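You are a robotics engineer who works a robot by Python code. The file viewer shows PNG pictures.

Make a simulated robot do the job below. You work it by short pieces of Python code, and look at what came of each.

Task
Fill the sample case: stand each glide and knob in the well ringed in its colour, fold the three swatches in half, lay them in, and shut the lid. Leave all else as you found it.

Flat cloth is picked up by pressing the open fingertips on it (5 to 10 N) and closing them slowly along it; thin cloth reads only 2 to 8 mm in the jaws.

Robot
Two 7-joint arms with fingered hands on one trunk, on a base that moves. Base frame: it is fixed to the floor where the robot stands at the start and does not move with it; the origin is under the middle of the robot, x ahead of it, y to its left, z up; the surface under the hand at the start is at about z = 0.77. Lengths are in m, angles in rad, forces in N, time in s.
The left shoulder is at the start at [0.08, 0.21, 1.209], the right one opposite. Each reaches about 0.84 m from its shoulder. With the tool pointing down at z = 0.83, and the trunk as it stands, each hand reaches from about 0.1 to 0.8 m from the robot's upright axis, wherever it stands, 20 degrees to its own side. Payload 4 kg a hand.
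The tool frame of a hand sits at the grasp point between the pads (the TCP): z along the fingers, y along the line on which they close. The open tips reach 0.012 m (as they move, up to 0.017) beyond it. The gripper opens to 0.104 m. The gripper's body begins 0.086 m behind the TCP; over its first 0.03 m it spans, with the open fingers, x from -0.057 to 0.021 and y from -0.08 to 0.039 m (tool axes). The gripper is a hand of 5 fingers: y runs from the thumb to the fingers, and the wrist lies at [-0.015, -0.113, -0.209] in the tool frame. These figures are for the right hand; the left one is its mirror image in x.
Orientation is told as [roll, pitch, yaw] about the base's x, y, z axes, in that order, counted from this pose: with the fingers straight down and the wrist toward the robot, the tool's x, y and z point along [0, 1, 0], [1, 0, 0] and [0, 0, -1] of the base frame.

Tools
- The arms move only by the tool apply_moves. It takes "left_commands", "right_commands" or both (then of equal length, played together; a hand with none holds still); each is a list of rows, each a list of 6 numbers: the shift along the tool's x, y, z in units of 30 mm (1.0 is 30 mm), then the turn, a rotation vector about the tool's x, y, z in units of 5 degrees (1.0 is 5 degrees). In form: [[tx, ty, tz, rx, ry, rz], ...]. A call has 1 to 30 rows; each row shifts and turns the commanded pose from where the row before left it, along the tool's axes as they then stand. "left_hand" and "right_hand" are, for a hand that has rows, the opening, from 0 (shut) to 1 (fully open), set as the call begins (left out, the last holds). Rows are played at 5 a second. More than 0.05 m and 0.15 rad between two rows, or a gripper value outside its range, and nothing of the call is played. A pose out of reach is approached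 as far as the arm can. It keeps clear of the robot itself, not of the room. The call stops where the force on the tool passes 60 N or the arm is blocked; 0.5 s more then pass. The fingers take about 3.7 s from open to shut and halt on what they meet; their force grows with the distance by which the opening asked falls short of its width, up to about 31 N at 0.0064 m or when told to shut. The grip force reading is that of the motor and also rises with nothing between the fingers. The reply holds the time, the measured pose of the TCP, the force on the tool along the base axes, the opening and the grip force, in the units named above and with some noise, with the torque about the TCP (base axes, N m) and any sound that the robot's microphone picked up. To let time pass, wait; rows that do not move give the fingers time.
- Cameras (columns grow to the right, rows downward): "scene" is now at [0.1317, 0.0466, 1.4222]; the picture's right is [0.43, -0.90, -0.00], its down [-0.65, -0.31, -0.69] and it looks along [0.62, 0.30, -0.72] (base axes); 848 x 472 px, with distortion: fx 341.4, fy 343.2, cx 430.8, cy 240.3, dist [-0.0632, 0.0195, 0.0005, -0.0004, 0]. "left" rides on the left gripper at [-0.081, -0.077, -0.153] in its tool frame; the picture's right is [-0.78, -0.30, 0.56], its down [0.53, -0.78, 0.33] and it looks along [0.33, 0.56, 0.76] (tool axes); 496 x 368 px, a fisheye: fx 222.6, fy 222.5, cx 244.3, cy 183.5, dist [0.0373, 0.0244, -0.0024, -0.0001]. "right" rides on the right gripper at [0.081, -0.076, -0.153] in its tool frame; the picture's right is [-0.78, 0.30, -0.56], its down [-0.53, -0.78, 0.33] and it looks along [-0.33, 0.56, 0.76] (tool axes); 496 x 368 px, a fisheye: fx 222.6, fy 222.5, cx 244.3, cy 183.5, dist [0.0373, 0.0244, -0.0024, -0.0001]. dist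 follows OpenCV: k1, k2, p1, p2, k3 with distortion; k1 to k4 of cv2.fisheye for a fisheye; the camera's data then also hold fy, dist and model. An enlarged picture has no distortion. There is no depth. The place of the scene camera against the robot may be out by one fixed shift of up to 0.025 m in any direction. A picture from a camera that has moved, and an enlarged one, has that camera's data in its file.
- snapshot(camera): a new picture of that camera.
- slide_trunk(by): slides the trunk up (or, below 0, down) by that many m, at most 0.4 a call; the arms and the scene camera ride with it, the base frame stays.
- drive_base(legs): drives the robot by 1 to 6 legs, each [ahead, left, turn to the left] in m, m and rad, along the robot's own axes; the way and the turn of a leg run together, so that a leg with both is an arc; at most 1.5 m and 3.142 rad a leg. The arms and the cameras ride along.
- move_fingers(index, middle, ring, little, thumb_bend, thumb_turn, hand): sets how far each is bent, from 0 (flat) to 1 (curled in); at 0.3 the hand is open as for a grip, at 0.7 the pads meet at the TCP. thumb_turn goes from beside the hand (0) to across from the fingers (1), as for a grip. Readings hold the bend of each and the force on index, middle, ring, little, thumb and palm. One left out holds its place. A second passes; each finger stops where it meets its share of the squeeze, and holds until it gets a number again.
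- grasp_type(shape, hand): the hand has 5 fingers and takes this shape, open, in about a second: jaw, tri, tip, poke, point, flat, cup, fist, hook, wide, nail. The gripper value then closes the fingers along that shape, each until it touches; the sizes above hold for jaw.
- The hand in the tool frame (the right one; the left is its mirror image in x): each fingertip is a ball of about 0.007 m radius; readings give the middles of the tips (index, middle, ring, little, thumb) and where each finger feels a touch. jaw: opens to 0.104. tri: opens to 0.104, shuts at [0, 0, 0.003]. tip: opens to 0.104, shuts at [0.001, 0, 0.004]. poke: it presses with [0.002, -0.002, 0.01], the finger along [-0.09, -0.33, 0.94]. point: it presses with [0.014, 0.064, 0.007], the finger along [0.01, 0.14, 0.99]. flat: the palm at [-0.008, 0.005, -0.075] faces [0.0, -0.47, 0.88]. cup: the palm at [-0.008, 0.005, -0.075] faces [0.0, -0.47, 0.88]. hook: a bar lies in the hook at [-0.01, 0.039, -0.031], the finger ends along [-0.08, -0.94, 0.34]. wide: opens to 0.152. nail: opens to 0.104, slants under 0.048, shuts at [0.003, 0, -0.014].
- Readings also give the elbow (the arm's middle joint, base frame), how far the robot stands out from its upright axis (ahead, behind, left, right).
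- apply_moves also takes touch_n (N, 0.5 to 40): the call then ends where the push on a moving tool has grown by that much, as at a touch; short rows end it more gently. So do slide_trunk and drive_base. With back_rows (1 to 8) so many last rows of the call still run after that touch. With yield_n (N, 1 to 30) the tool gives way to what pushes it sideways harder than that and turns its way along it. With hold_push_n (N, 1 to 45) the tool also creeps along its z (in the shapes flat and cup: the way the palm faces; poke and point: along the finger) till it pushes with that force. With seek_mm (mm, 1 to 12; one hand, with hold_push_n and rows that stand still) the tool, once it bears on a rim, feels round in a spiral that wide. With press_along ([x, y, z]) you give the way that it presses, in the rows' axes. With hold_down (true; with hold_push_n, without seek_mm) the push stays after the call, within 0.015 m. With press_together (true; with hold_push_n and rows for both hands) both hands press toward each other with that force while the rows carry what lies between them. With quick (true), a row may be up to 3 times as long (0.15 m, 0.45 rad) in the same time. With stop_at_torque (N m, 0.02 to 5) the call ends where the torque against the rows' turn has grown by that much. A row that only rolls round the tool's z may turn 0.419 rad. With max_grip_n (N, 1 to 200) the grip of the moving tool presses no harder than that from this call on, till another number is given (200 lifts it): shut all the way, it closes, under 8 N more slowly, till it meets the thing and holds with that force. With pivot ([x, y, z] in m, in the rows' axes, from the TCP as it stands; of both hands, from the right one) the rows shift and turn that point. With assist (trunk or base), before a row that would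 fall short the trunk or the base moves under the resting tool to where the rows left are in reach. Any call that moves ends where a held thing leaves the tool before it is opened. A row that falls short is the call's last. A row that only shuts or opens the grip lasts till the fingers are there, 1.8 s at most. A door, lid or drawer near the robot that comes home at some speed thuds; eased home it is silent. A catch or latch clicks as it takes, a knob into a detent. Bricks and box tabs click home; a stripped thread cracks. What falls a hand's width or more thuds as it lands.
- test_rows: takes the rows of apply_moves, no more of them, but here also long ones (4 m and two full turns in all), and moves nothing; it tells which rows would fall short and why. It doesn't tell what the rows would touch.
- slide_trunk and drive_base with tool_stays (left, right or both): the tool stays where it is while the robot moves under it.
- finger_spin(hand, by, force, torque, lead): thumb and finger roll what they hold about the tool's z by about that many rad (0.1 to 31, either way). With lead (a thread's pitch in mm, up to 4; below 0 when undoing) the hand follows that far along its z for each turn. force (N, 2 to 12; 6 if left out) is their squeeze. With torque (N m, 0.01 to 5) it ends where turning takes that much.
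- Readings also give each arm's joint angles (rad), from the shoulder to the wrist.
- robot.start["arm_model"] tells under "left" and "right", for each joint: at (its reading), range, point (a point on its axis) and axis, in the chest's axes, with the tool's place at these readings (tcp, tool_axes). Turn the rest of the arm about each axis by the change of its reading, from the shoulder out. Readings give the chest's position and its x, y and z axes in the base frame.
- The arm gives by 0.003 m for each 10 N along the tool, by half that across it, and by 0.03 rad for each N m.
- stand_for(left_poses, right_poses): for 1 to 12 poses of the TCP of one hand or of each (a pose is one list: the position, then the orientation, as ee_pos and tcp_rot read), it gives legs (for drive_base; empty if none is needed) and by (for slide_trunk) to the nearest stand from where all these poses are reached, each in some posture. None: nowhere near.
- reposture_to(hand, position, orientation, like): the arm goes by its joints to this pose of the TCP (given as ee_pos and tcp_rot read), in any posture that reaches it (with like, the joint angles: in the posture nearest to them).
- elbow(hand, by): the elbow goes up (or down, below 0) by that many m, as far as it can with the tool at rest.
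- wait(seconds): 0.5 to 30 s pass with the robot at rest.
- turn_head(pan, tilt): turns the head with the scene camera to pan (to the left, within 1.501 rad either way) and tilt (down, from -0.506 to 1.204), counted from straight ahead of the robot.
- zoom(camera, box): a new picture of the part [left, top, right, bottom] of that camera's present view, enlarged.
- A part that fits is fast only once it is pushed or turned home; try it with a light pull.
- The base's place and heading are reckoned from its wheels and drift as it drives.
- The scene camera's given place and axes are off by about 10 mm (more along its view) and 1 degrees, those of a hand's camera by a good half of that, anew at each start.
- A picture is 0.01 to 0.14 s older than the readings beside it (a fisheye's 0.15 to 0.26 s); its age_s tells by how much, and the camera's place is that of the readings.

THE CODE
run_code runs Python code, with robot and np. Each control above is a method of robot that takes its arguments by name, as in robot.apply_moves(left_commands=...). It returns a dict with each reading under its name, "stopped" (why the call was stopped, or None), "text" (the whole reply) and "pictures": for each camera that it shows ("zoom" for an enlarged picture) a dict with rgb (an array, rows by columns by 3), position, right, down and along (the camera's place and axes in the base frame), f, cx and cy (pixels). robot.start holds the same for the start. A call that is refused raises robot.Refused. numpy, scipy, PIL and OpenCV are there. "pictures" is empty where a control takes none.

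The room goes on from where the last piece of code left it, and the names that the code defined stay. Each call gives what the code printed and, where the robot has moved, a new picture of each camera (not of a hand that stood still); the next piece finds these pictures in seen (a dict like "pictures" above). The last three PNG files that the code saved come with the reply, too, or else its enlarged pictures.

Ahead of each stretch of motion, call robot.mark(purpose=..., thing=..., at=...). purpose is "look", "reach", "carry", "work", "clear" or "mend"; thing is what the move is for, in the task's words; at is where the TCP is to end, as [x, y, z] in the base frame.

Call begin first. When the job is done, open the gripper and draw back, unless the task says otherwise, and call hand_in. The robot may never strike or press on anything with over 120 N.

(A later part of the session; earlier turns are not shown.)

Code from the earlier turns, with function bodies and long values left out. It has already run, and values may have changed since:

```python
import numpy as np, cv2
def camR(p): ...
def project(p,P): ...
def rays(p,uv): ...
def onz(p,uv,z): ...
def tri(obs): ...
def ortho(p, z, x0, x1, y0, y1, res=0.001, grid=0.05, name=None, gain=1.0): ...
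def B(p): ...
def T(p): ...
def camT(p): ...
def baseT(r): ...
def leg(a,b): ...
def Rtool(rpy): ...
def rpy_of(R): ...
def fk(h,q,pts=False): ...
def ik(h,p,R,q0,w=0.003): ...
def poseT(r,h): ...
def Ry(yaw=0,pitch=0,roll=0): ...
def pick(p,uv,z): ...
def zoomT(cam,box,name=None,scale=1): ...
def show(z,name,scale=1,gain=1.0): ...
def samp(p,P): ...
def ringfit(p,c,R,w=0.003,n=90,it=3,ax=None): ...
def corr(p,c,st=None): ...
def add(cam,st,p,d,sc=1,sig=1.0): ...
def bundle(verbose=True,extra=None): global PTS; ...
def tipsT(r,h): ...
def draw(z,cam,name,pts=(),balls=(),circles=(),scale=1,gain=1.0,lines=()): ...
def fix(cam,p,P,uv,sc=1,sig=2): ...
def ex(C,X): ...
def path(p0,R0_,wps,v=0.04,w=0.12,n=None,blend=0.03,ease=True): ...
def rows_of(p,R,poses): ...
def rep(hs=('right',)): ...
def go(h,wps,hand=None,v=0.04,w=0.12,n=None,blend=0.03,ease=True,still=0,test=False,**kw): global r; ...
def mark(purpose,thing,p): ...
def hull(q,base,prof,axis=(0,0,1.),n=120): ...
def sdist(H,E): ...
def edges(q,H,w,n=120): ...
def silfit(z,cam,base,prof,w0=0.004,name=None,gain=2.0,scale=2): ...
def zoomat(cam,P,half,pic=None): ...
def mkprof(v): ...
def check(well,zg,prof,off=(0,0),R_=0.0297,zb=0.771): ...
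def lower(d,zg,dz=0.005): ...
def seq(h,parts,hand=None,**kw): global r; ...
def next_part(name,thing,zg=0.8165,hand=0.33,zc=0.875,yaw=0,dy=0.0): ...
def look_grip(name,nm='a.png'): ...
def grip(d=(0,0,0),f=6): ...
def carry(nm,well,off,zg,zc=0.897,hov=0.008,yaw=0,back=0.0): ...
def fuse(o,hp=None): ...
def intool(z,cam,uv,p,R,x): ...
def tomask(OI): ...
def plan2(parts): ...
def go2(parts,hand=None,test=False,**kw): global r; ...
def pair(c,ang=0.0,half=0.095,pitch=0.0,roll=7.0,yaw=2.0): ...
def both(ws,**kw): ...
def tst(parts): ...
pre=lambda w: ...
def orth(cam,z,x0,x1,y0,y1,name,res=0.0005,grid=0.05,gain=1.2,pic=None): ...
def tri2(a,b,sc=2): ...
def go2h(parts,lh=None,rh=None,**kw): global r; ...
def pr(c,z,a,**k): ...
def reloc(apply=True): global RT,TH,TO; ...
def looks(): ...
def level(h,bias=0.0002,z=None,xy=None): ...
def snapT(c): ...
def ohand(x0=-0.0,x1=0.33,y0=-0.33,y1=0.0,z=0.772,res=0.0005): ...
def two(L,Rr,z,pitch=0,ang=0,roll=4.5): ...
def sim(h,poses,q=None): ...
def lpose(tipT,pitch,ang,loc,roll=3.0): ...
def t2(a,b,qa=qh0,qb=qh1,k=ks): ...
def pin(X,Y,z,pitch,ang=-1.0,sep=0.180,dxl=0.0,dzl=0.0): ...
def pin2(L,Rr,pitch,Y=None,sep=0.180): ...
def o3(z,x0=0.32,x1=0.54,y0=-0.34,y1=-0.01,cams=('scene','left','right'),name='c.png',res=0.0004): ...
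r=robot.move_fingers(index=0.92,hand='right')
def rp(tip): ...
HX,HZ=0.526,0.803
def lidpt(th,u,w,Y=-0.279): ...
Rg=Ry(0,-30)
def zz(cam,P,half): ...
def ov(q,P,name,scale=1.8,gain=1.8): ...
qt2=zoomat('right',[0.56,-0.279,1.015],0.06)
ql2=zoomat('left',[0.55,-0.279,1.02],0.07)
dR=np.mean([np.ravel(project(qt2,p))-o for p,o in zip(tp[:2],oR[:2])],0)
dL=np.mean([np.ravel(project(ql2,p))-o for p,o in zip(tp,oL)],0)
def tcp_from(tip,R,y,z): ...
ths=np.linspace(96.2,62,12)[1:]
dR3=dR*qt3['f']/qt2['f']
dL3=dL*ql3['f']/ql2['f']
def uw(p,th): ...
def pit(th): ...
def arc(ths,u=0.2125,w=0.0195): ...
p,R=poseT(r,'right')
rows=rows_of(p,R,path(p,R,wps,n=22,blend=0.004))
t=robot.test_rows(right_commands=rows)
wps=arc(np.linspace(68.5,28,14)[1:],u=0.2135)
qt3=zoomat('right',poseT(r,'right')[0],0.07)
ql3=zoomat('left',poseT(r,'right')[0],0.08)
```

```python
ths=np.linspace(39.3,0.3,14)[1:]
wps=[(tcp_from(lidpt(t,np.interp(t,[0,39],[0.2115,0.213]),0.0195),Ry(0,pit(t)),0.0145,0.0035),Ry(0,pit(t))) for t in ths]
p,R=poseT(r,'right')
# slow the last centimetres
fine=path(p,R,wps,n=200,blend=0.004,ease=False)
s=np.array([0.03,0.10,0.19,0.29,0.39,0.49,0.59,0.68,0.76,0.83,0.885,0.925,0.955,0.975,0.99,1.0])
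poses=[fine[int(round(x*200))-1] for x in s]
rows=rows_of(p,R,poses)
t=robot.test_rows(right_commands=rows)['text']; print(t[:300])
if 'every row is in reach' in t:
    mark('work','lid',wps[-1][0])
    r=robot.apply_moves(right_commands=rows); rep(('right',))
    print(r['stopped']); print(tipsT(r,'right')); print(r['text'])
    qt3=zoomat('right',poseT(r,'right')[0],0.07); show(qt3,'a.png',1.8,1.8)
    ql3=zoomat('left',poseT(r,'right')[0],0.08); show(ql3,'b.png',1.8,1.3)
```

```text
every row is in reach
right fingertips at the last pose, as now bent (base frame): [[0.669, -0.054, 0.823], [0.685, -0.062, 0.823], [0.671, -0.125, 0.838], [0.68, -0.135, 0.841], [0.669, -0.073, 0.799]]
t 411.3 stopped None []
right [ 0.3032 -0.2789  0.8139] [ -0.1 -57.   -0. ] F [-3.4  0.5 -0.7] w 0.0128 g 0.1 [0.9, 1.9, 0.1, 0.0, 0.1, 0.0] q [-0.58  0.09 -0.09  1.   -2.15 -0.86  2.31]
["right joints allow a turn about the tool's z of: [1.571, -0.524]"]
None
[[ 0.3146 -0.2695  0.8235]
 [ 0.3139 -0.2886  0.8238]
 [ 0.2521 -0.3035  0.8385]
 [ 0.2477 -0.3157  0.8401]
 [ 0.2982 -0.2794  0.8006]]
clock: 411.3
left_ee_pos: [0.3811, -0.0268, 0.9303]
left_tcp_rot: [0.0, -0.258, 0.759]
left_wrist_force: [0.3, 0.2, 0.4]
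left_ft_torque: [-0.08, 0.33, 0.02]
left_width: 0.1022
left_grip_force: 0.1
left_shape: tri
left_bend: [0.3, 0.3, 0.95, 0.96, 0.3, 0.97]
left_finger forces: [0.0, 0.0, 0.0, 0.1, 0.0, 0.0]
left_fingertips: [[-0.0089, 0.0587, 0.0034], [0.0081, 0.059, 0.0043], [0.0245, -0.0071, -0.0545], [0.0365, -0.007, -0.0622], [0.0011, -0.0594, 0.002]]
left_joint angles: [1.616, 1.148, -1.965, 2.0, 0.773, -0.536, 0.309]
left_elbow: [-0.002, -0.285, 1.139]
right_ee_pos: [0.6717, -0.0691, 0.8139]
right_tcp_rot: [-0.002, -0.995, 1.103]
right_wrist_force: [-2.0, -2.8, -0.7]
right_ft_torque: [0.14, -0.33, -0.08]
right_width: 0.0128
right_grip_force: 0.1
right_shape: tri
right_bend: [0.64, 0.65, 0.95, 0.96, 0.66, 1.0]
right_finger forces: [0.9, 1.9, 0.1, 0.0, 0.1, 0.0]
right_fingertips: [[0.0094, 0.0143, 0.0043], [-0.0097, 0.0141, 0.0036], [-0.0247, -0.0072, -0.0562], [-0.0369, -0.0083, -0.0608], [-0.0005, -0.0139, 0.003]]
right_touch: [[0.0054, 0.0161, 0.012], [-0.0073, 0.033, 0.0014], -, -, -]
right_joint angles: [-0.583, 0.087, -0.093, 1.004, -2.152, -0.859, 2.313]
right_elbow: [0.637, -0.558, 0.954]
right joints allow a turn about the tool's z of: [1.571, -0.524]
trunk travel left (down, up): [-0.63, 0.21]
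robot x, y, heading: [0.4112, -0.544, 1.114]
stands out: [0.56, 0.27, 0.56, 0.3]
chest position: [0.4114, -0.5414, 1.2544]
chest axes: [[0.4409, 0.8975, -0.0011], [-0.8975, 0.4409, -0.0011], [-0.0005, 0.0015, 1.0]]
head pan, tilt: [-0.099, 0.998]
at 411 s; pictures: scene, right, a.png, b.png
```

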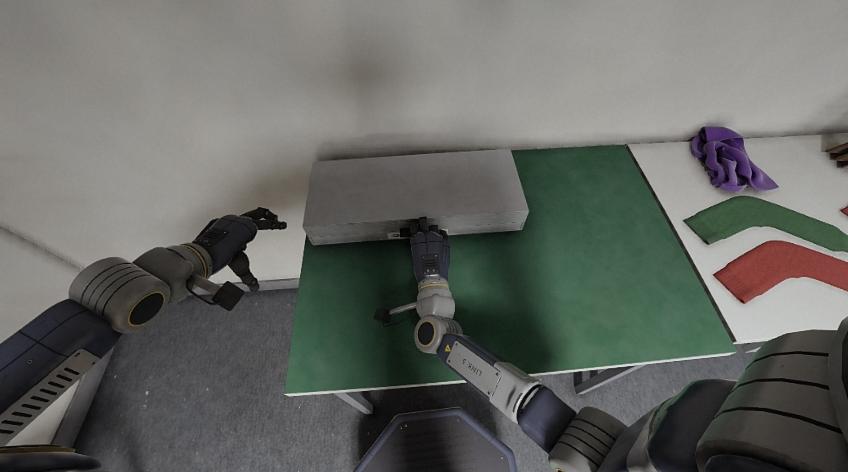

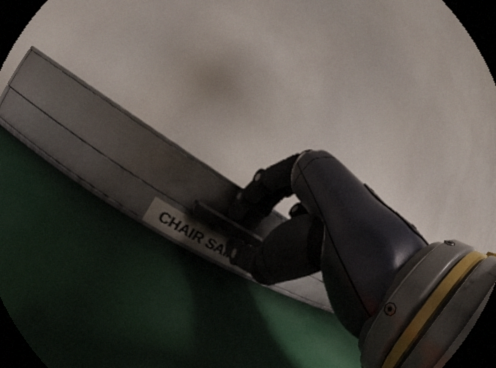

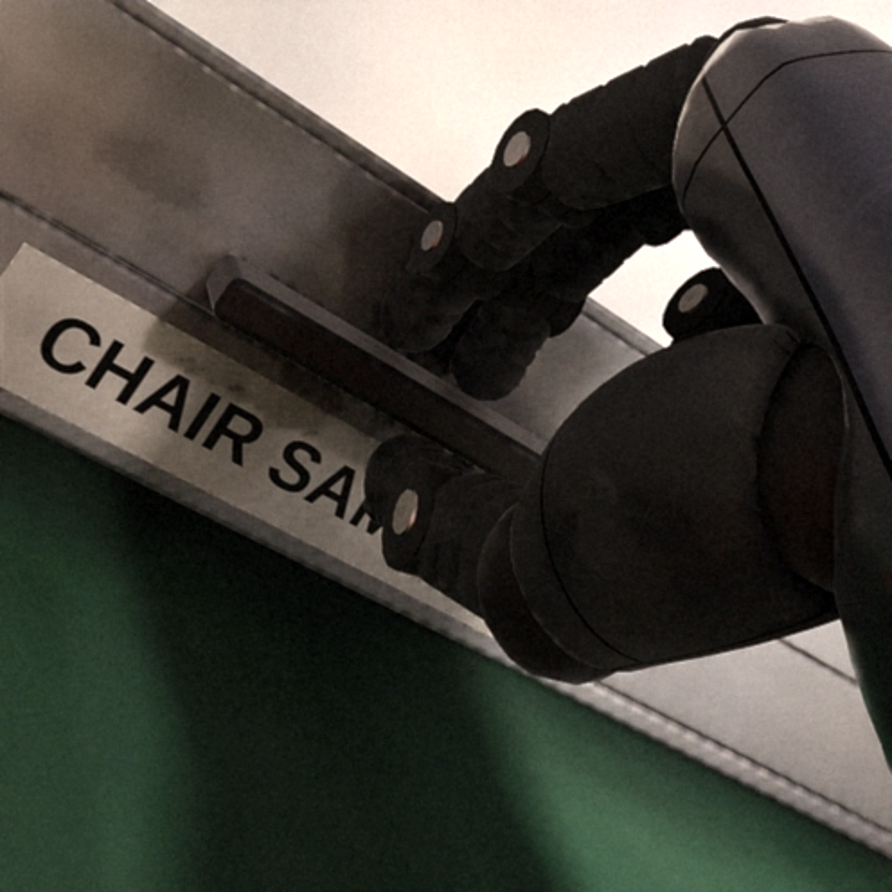

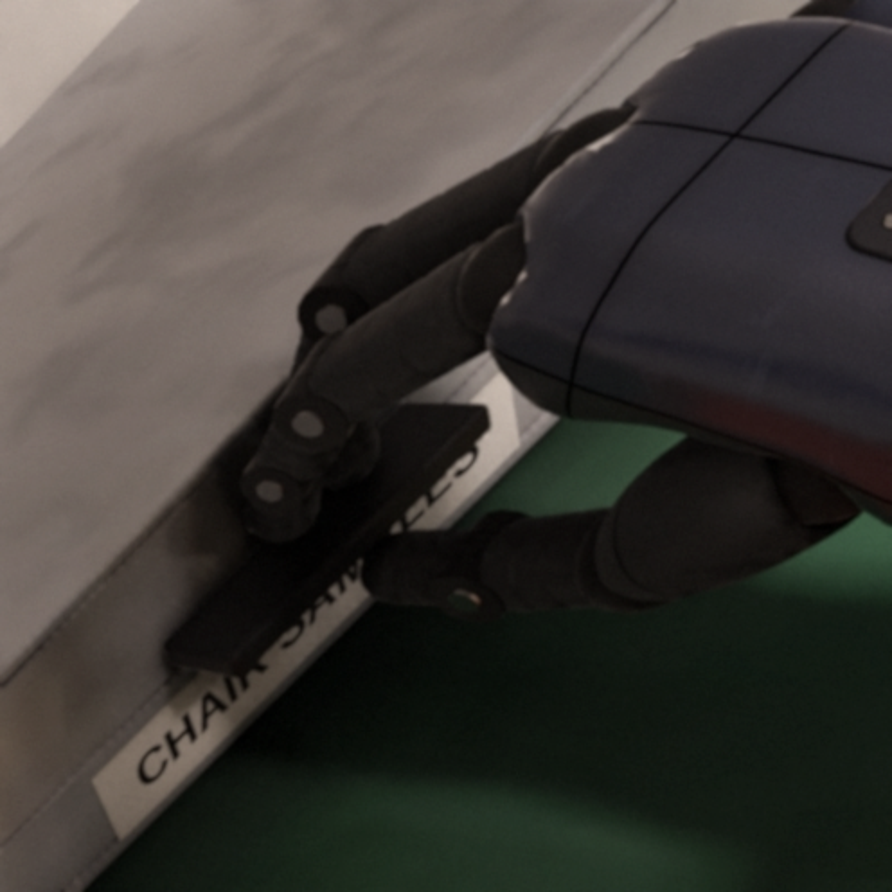

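```python
z=zoomat('left',[0.326,-0.04,0.803],0.045); show(z,'a.png',1.8,1.5)
z=zoomat('right',[0.326,-0.15,0.803],0.04); show(z,'b.png',1.8,2.2)
z=zoomat('scene',[0.326,-0.48,0.803],0.07); show(z,'c.png',1.5,1.6)
```

```text
at 411 s; pictures: a.png, b.png, c.png
```

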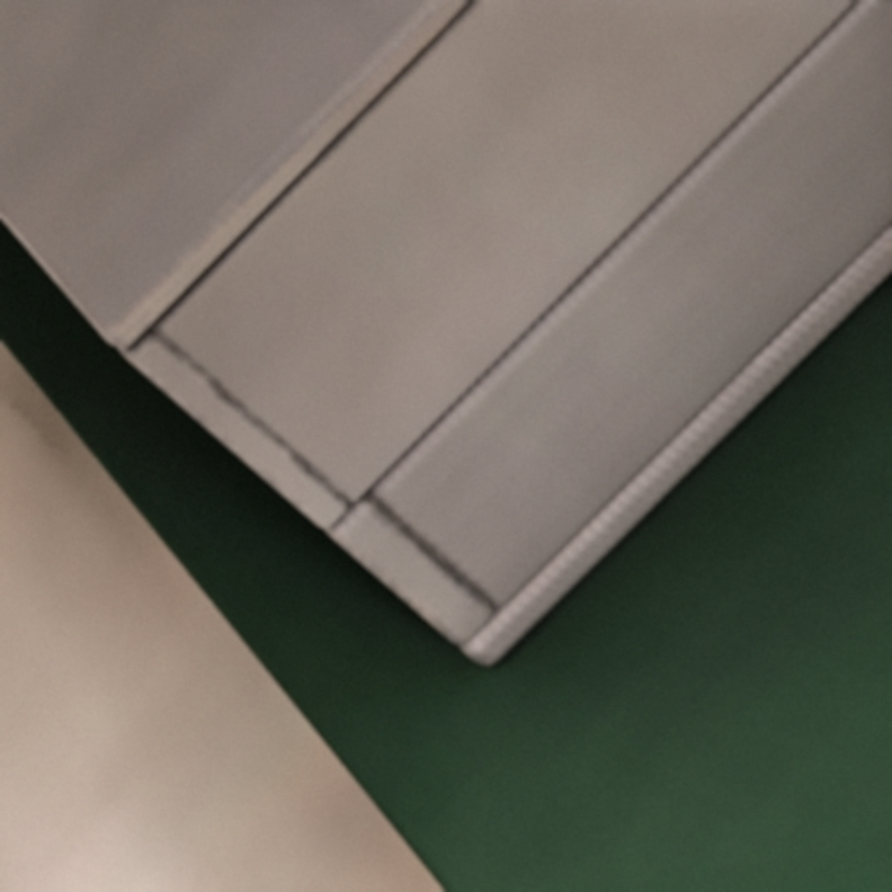

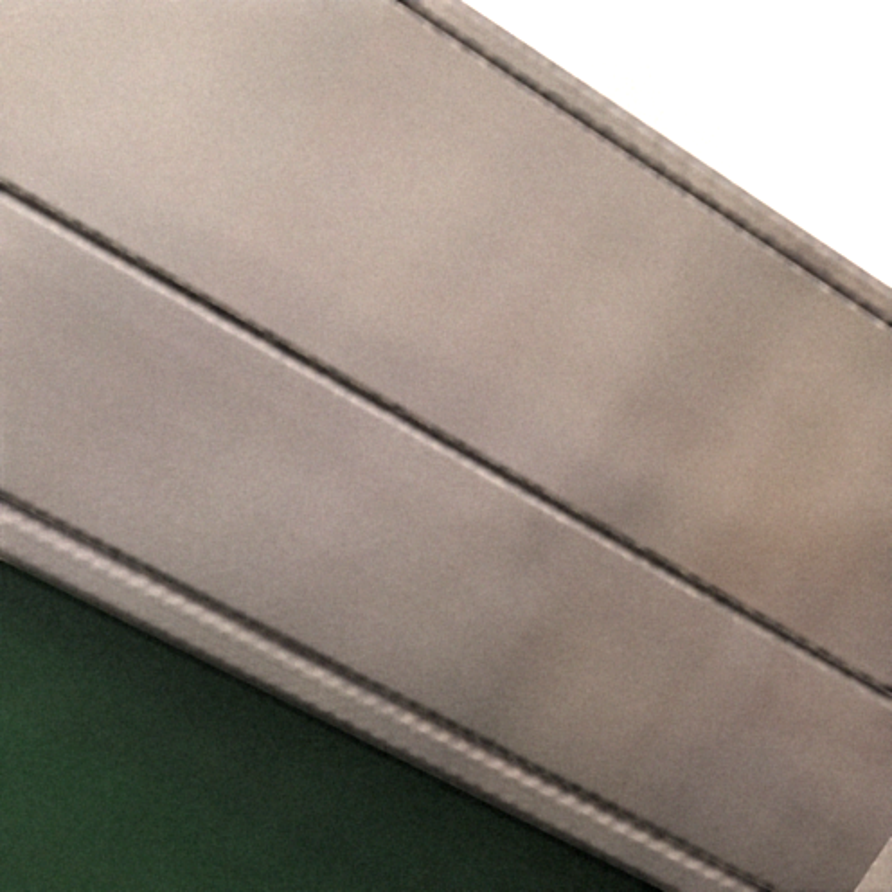

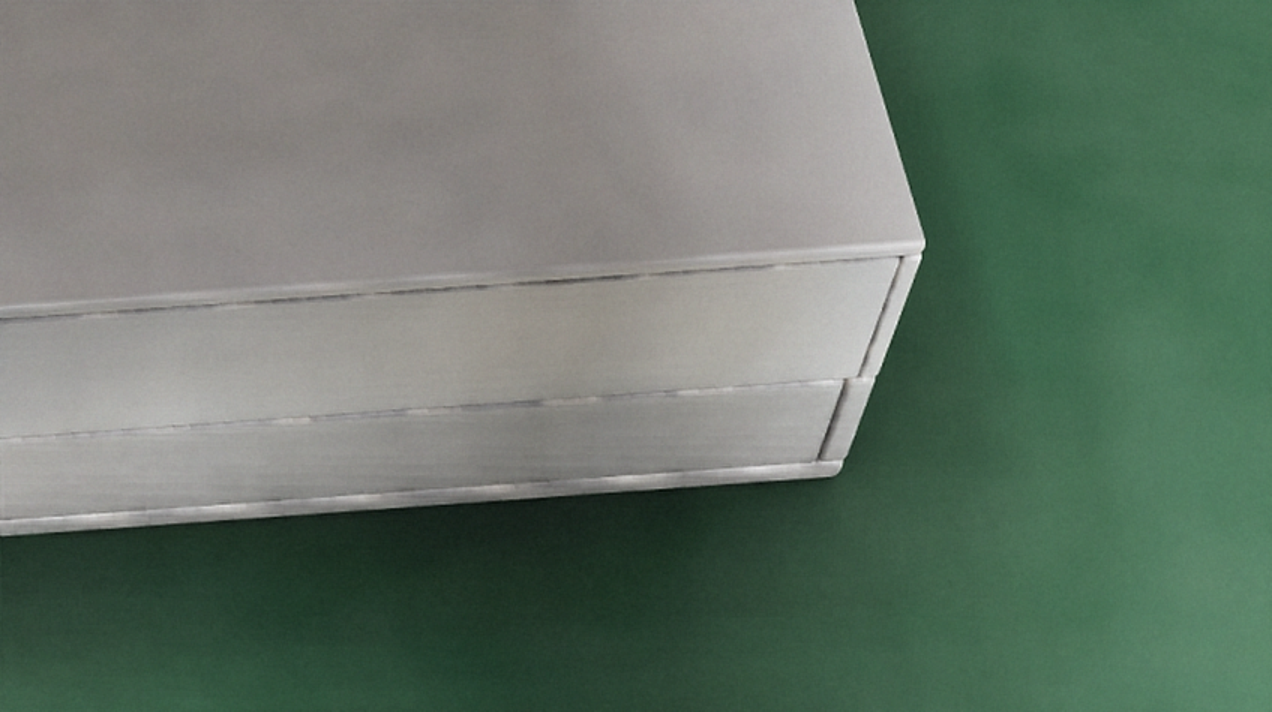

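```python
p,R=poseT(r,'right')
wps=[([0.272,-0.279,0.8135],Ry(0,-55)),([0.235,-0.30,0.85],Ry(2,-44)),([0.195,-0.39,0.93],Ry(10,-22))]
fine=path(p,R,wps,n=200,blend=0.02,ease=False)
s=np.array([0.04,0.10,0.17,0.25,0.33,0.42,0.51,0.60,0.69,0.77,0.84,0.90,0.945,0.975,0.99,1.0])
poses=[fine[int(round(x*200))-1] for x in s]
rows=rows_of(p,R,poses)
t=robot.test_rows(right_commands=rows)['text']; print(t[:300]); print(np.round([q[0] for q in poses[:5]],4))
if 'every row is in reach' in t:
    mark('clear','lid',wps[-1][0])
    r=robot.apply_moves(right_commands=rows,right_hand=1.0); rep(('left','right'))
    print(r['stopped'])
    z=zoomat('scene',[0.40,-0.28,0.81],0.3); show(z,'a.png',1.5,1.4)
    z=zoomat('right',[0.326,-0.28,0.803],0.10); show(z,'b.png',1.8,1.8)
```

```text
every row is in reach
right fingertips at the last pose, as now bent (base frame): [[0.718, -0.198, 0.931], [0.736, -0.204, 0.931], [0.739, -0.248, 0.977], [0.749, -0.254, 0.982], [0.72, -0.226, 0.921]]
[[ 0.2939 -0.279   0.8138]
 [ 0.2809 -0.2797  0.8148]
 [ 0.2682 -0.2823  0.8193]
 [ 0.2567 -0.2877  0.8286]
 [ 0.2462 -0.2937  0.839 ]]
t 415.0 stopped None []
left [ 0.2102 -0.0008  0.9303] [ -0.  -14.8 -19.7] F [ 0.1 -0.2  0.4] w 0.1022 g 0.0 [0.1, 0.1, 0.0, 0.0, 0.0, 0.0] q [ 1.62  1.15 -1.96  2.    0.77 -0.53  0.31]
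right [ 0.1965 -0.3902  0.9294] [  0.  -21.9   9.9] F [-2.  -0.1 -1.4] w 0.0972 g 0.1 [0.0, 0.0, 0.1, 0.1, 0.0, 0.0] q [-0.67 -0.32  0.39  2.17 -0.07 -0.85  0.22]
["right joints allow a turn about the tool's z of: [1.745, -1.571]"]
None
at 416 s; pictures: scene, right, a.png, b.png
```

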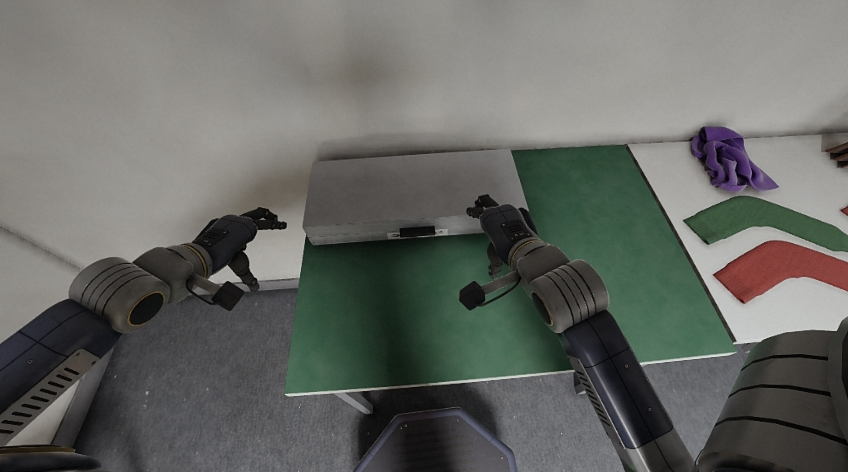

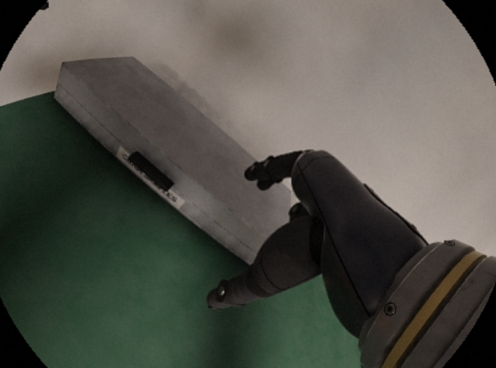

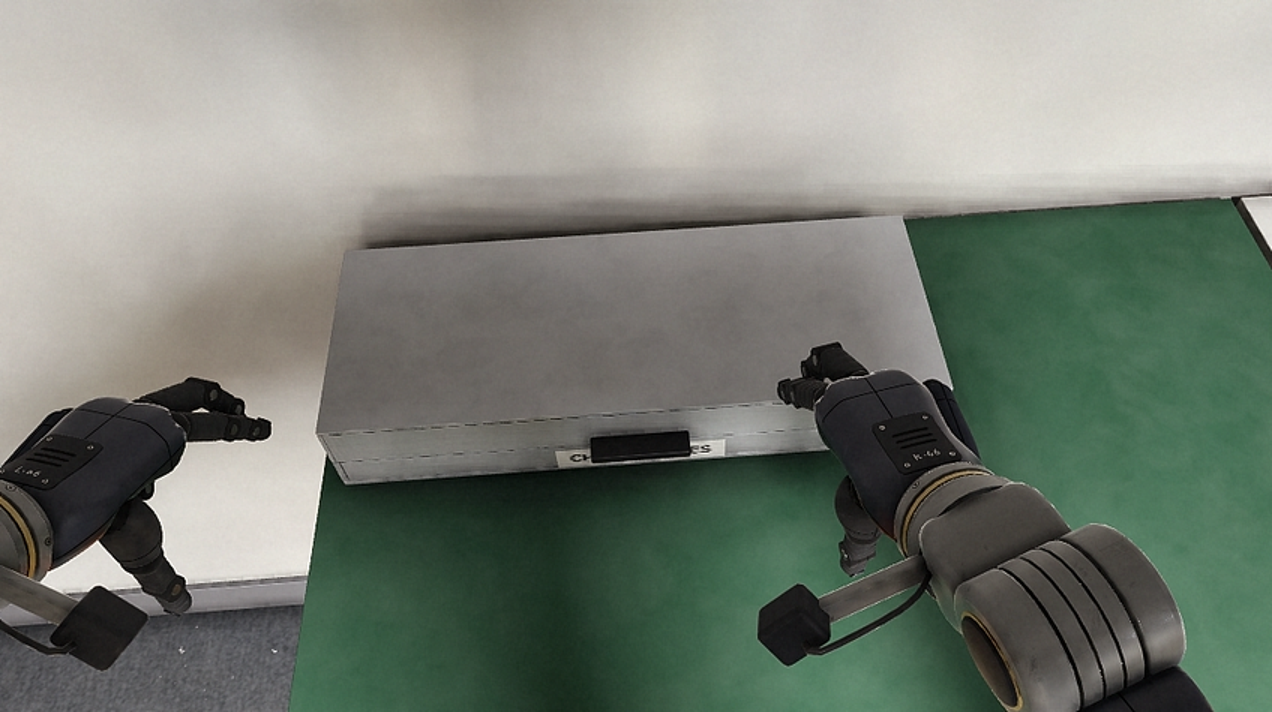

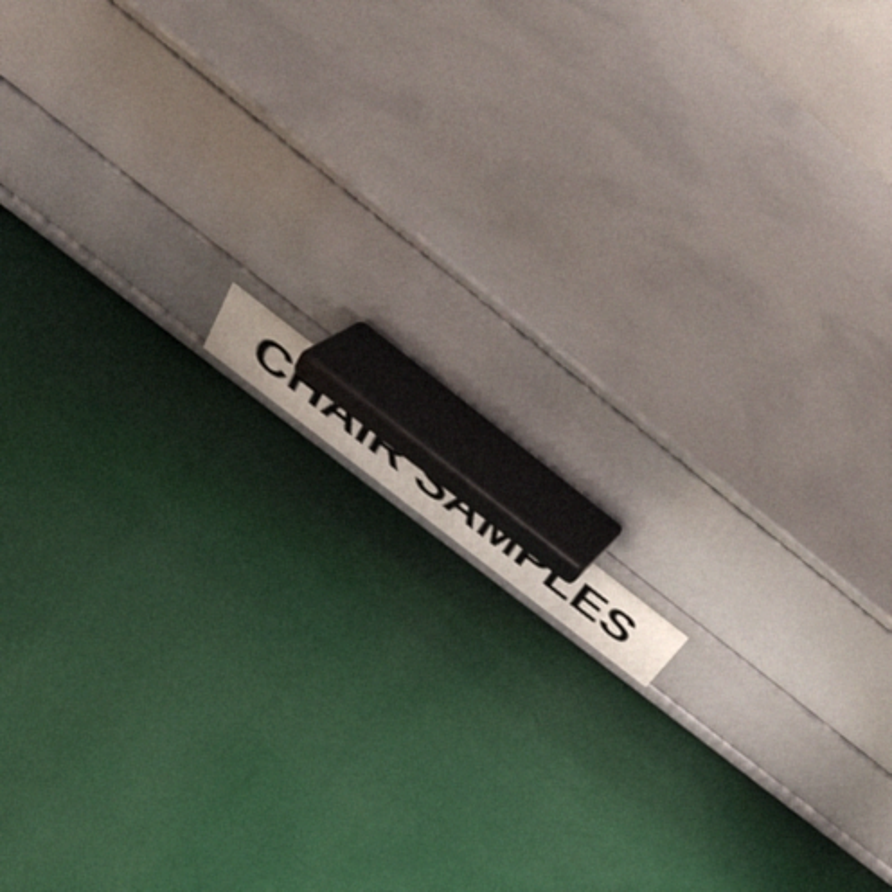

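Request:
hand_in()

```text
Handed in.
```

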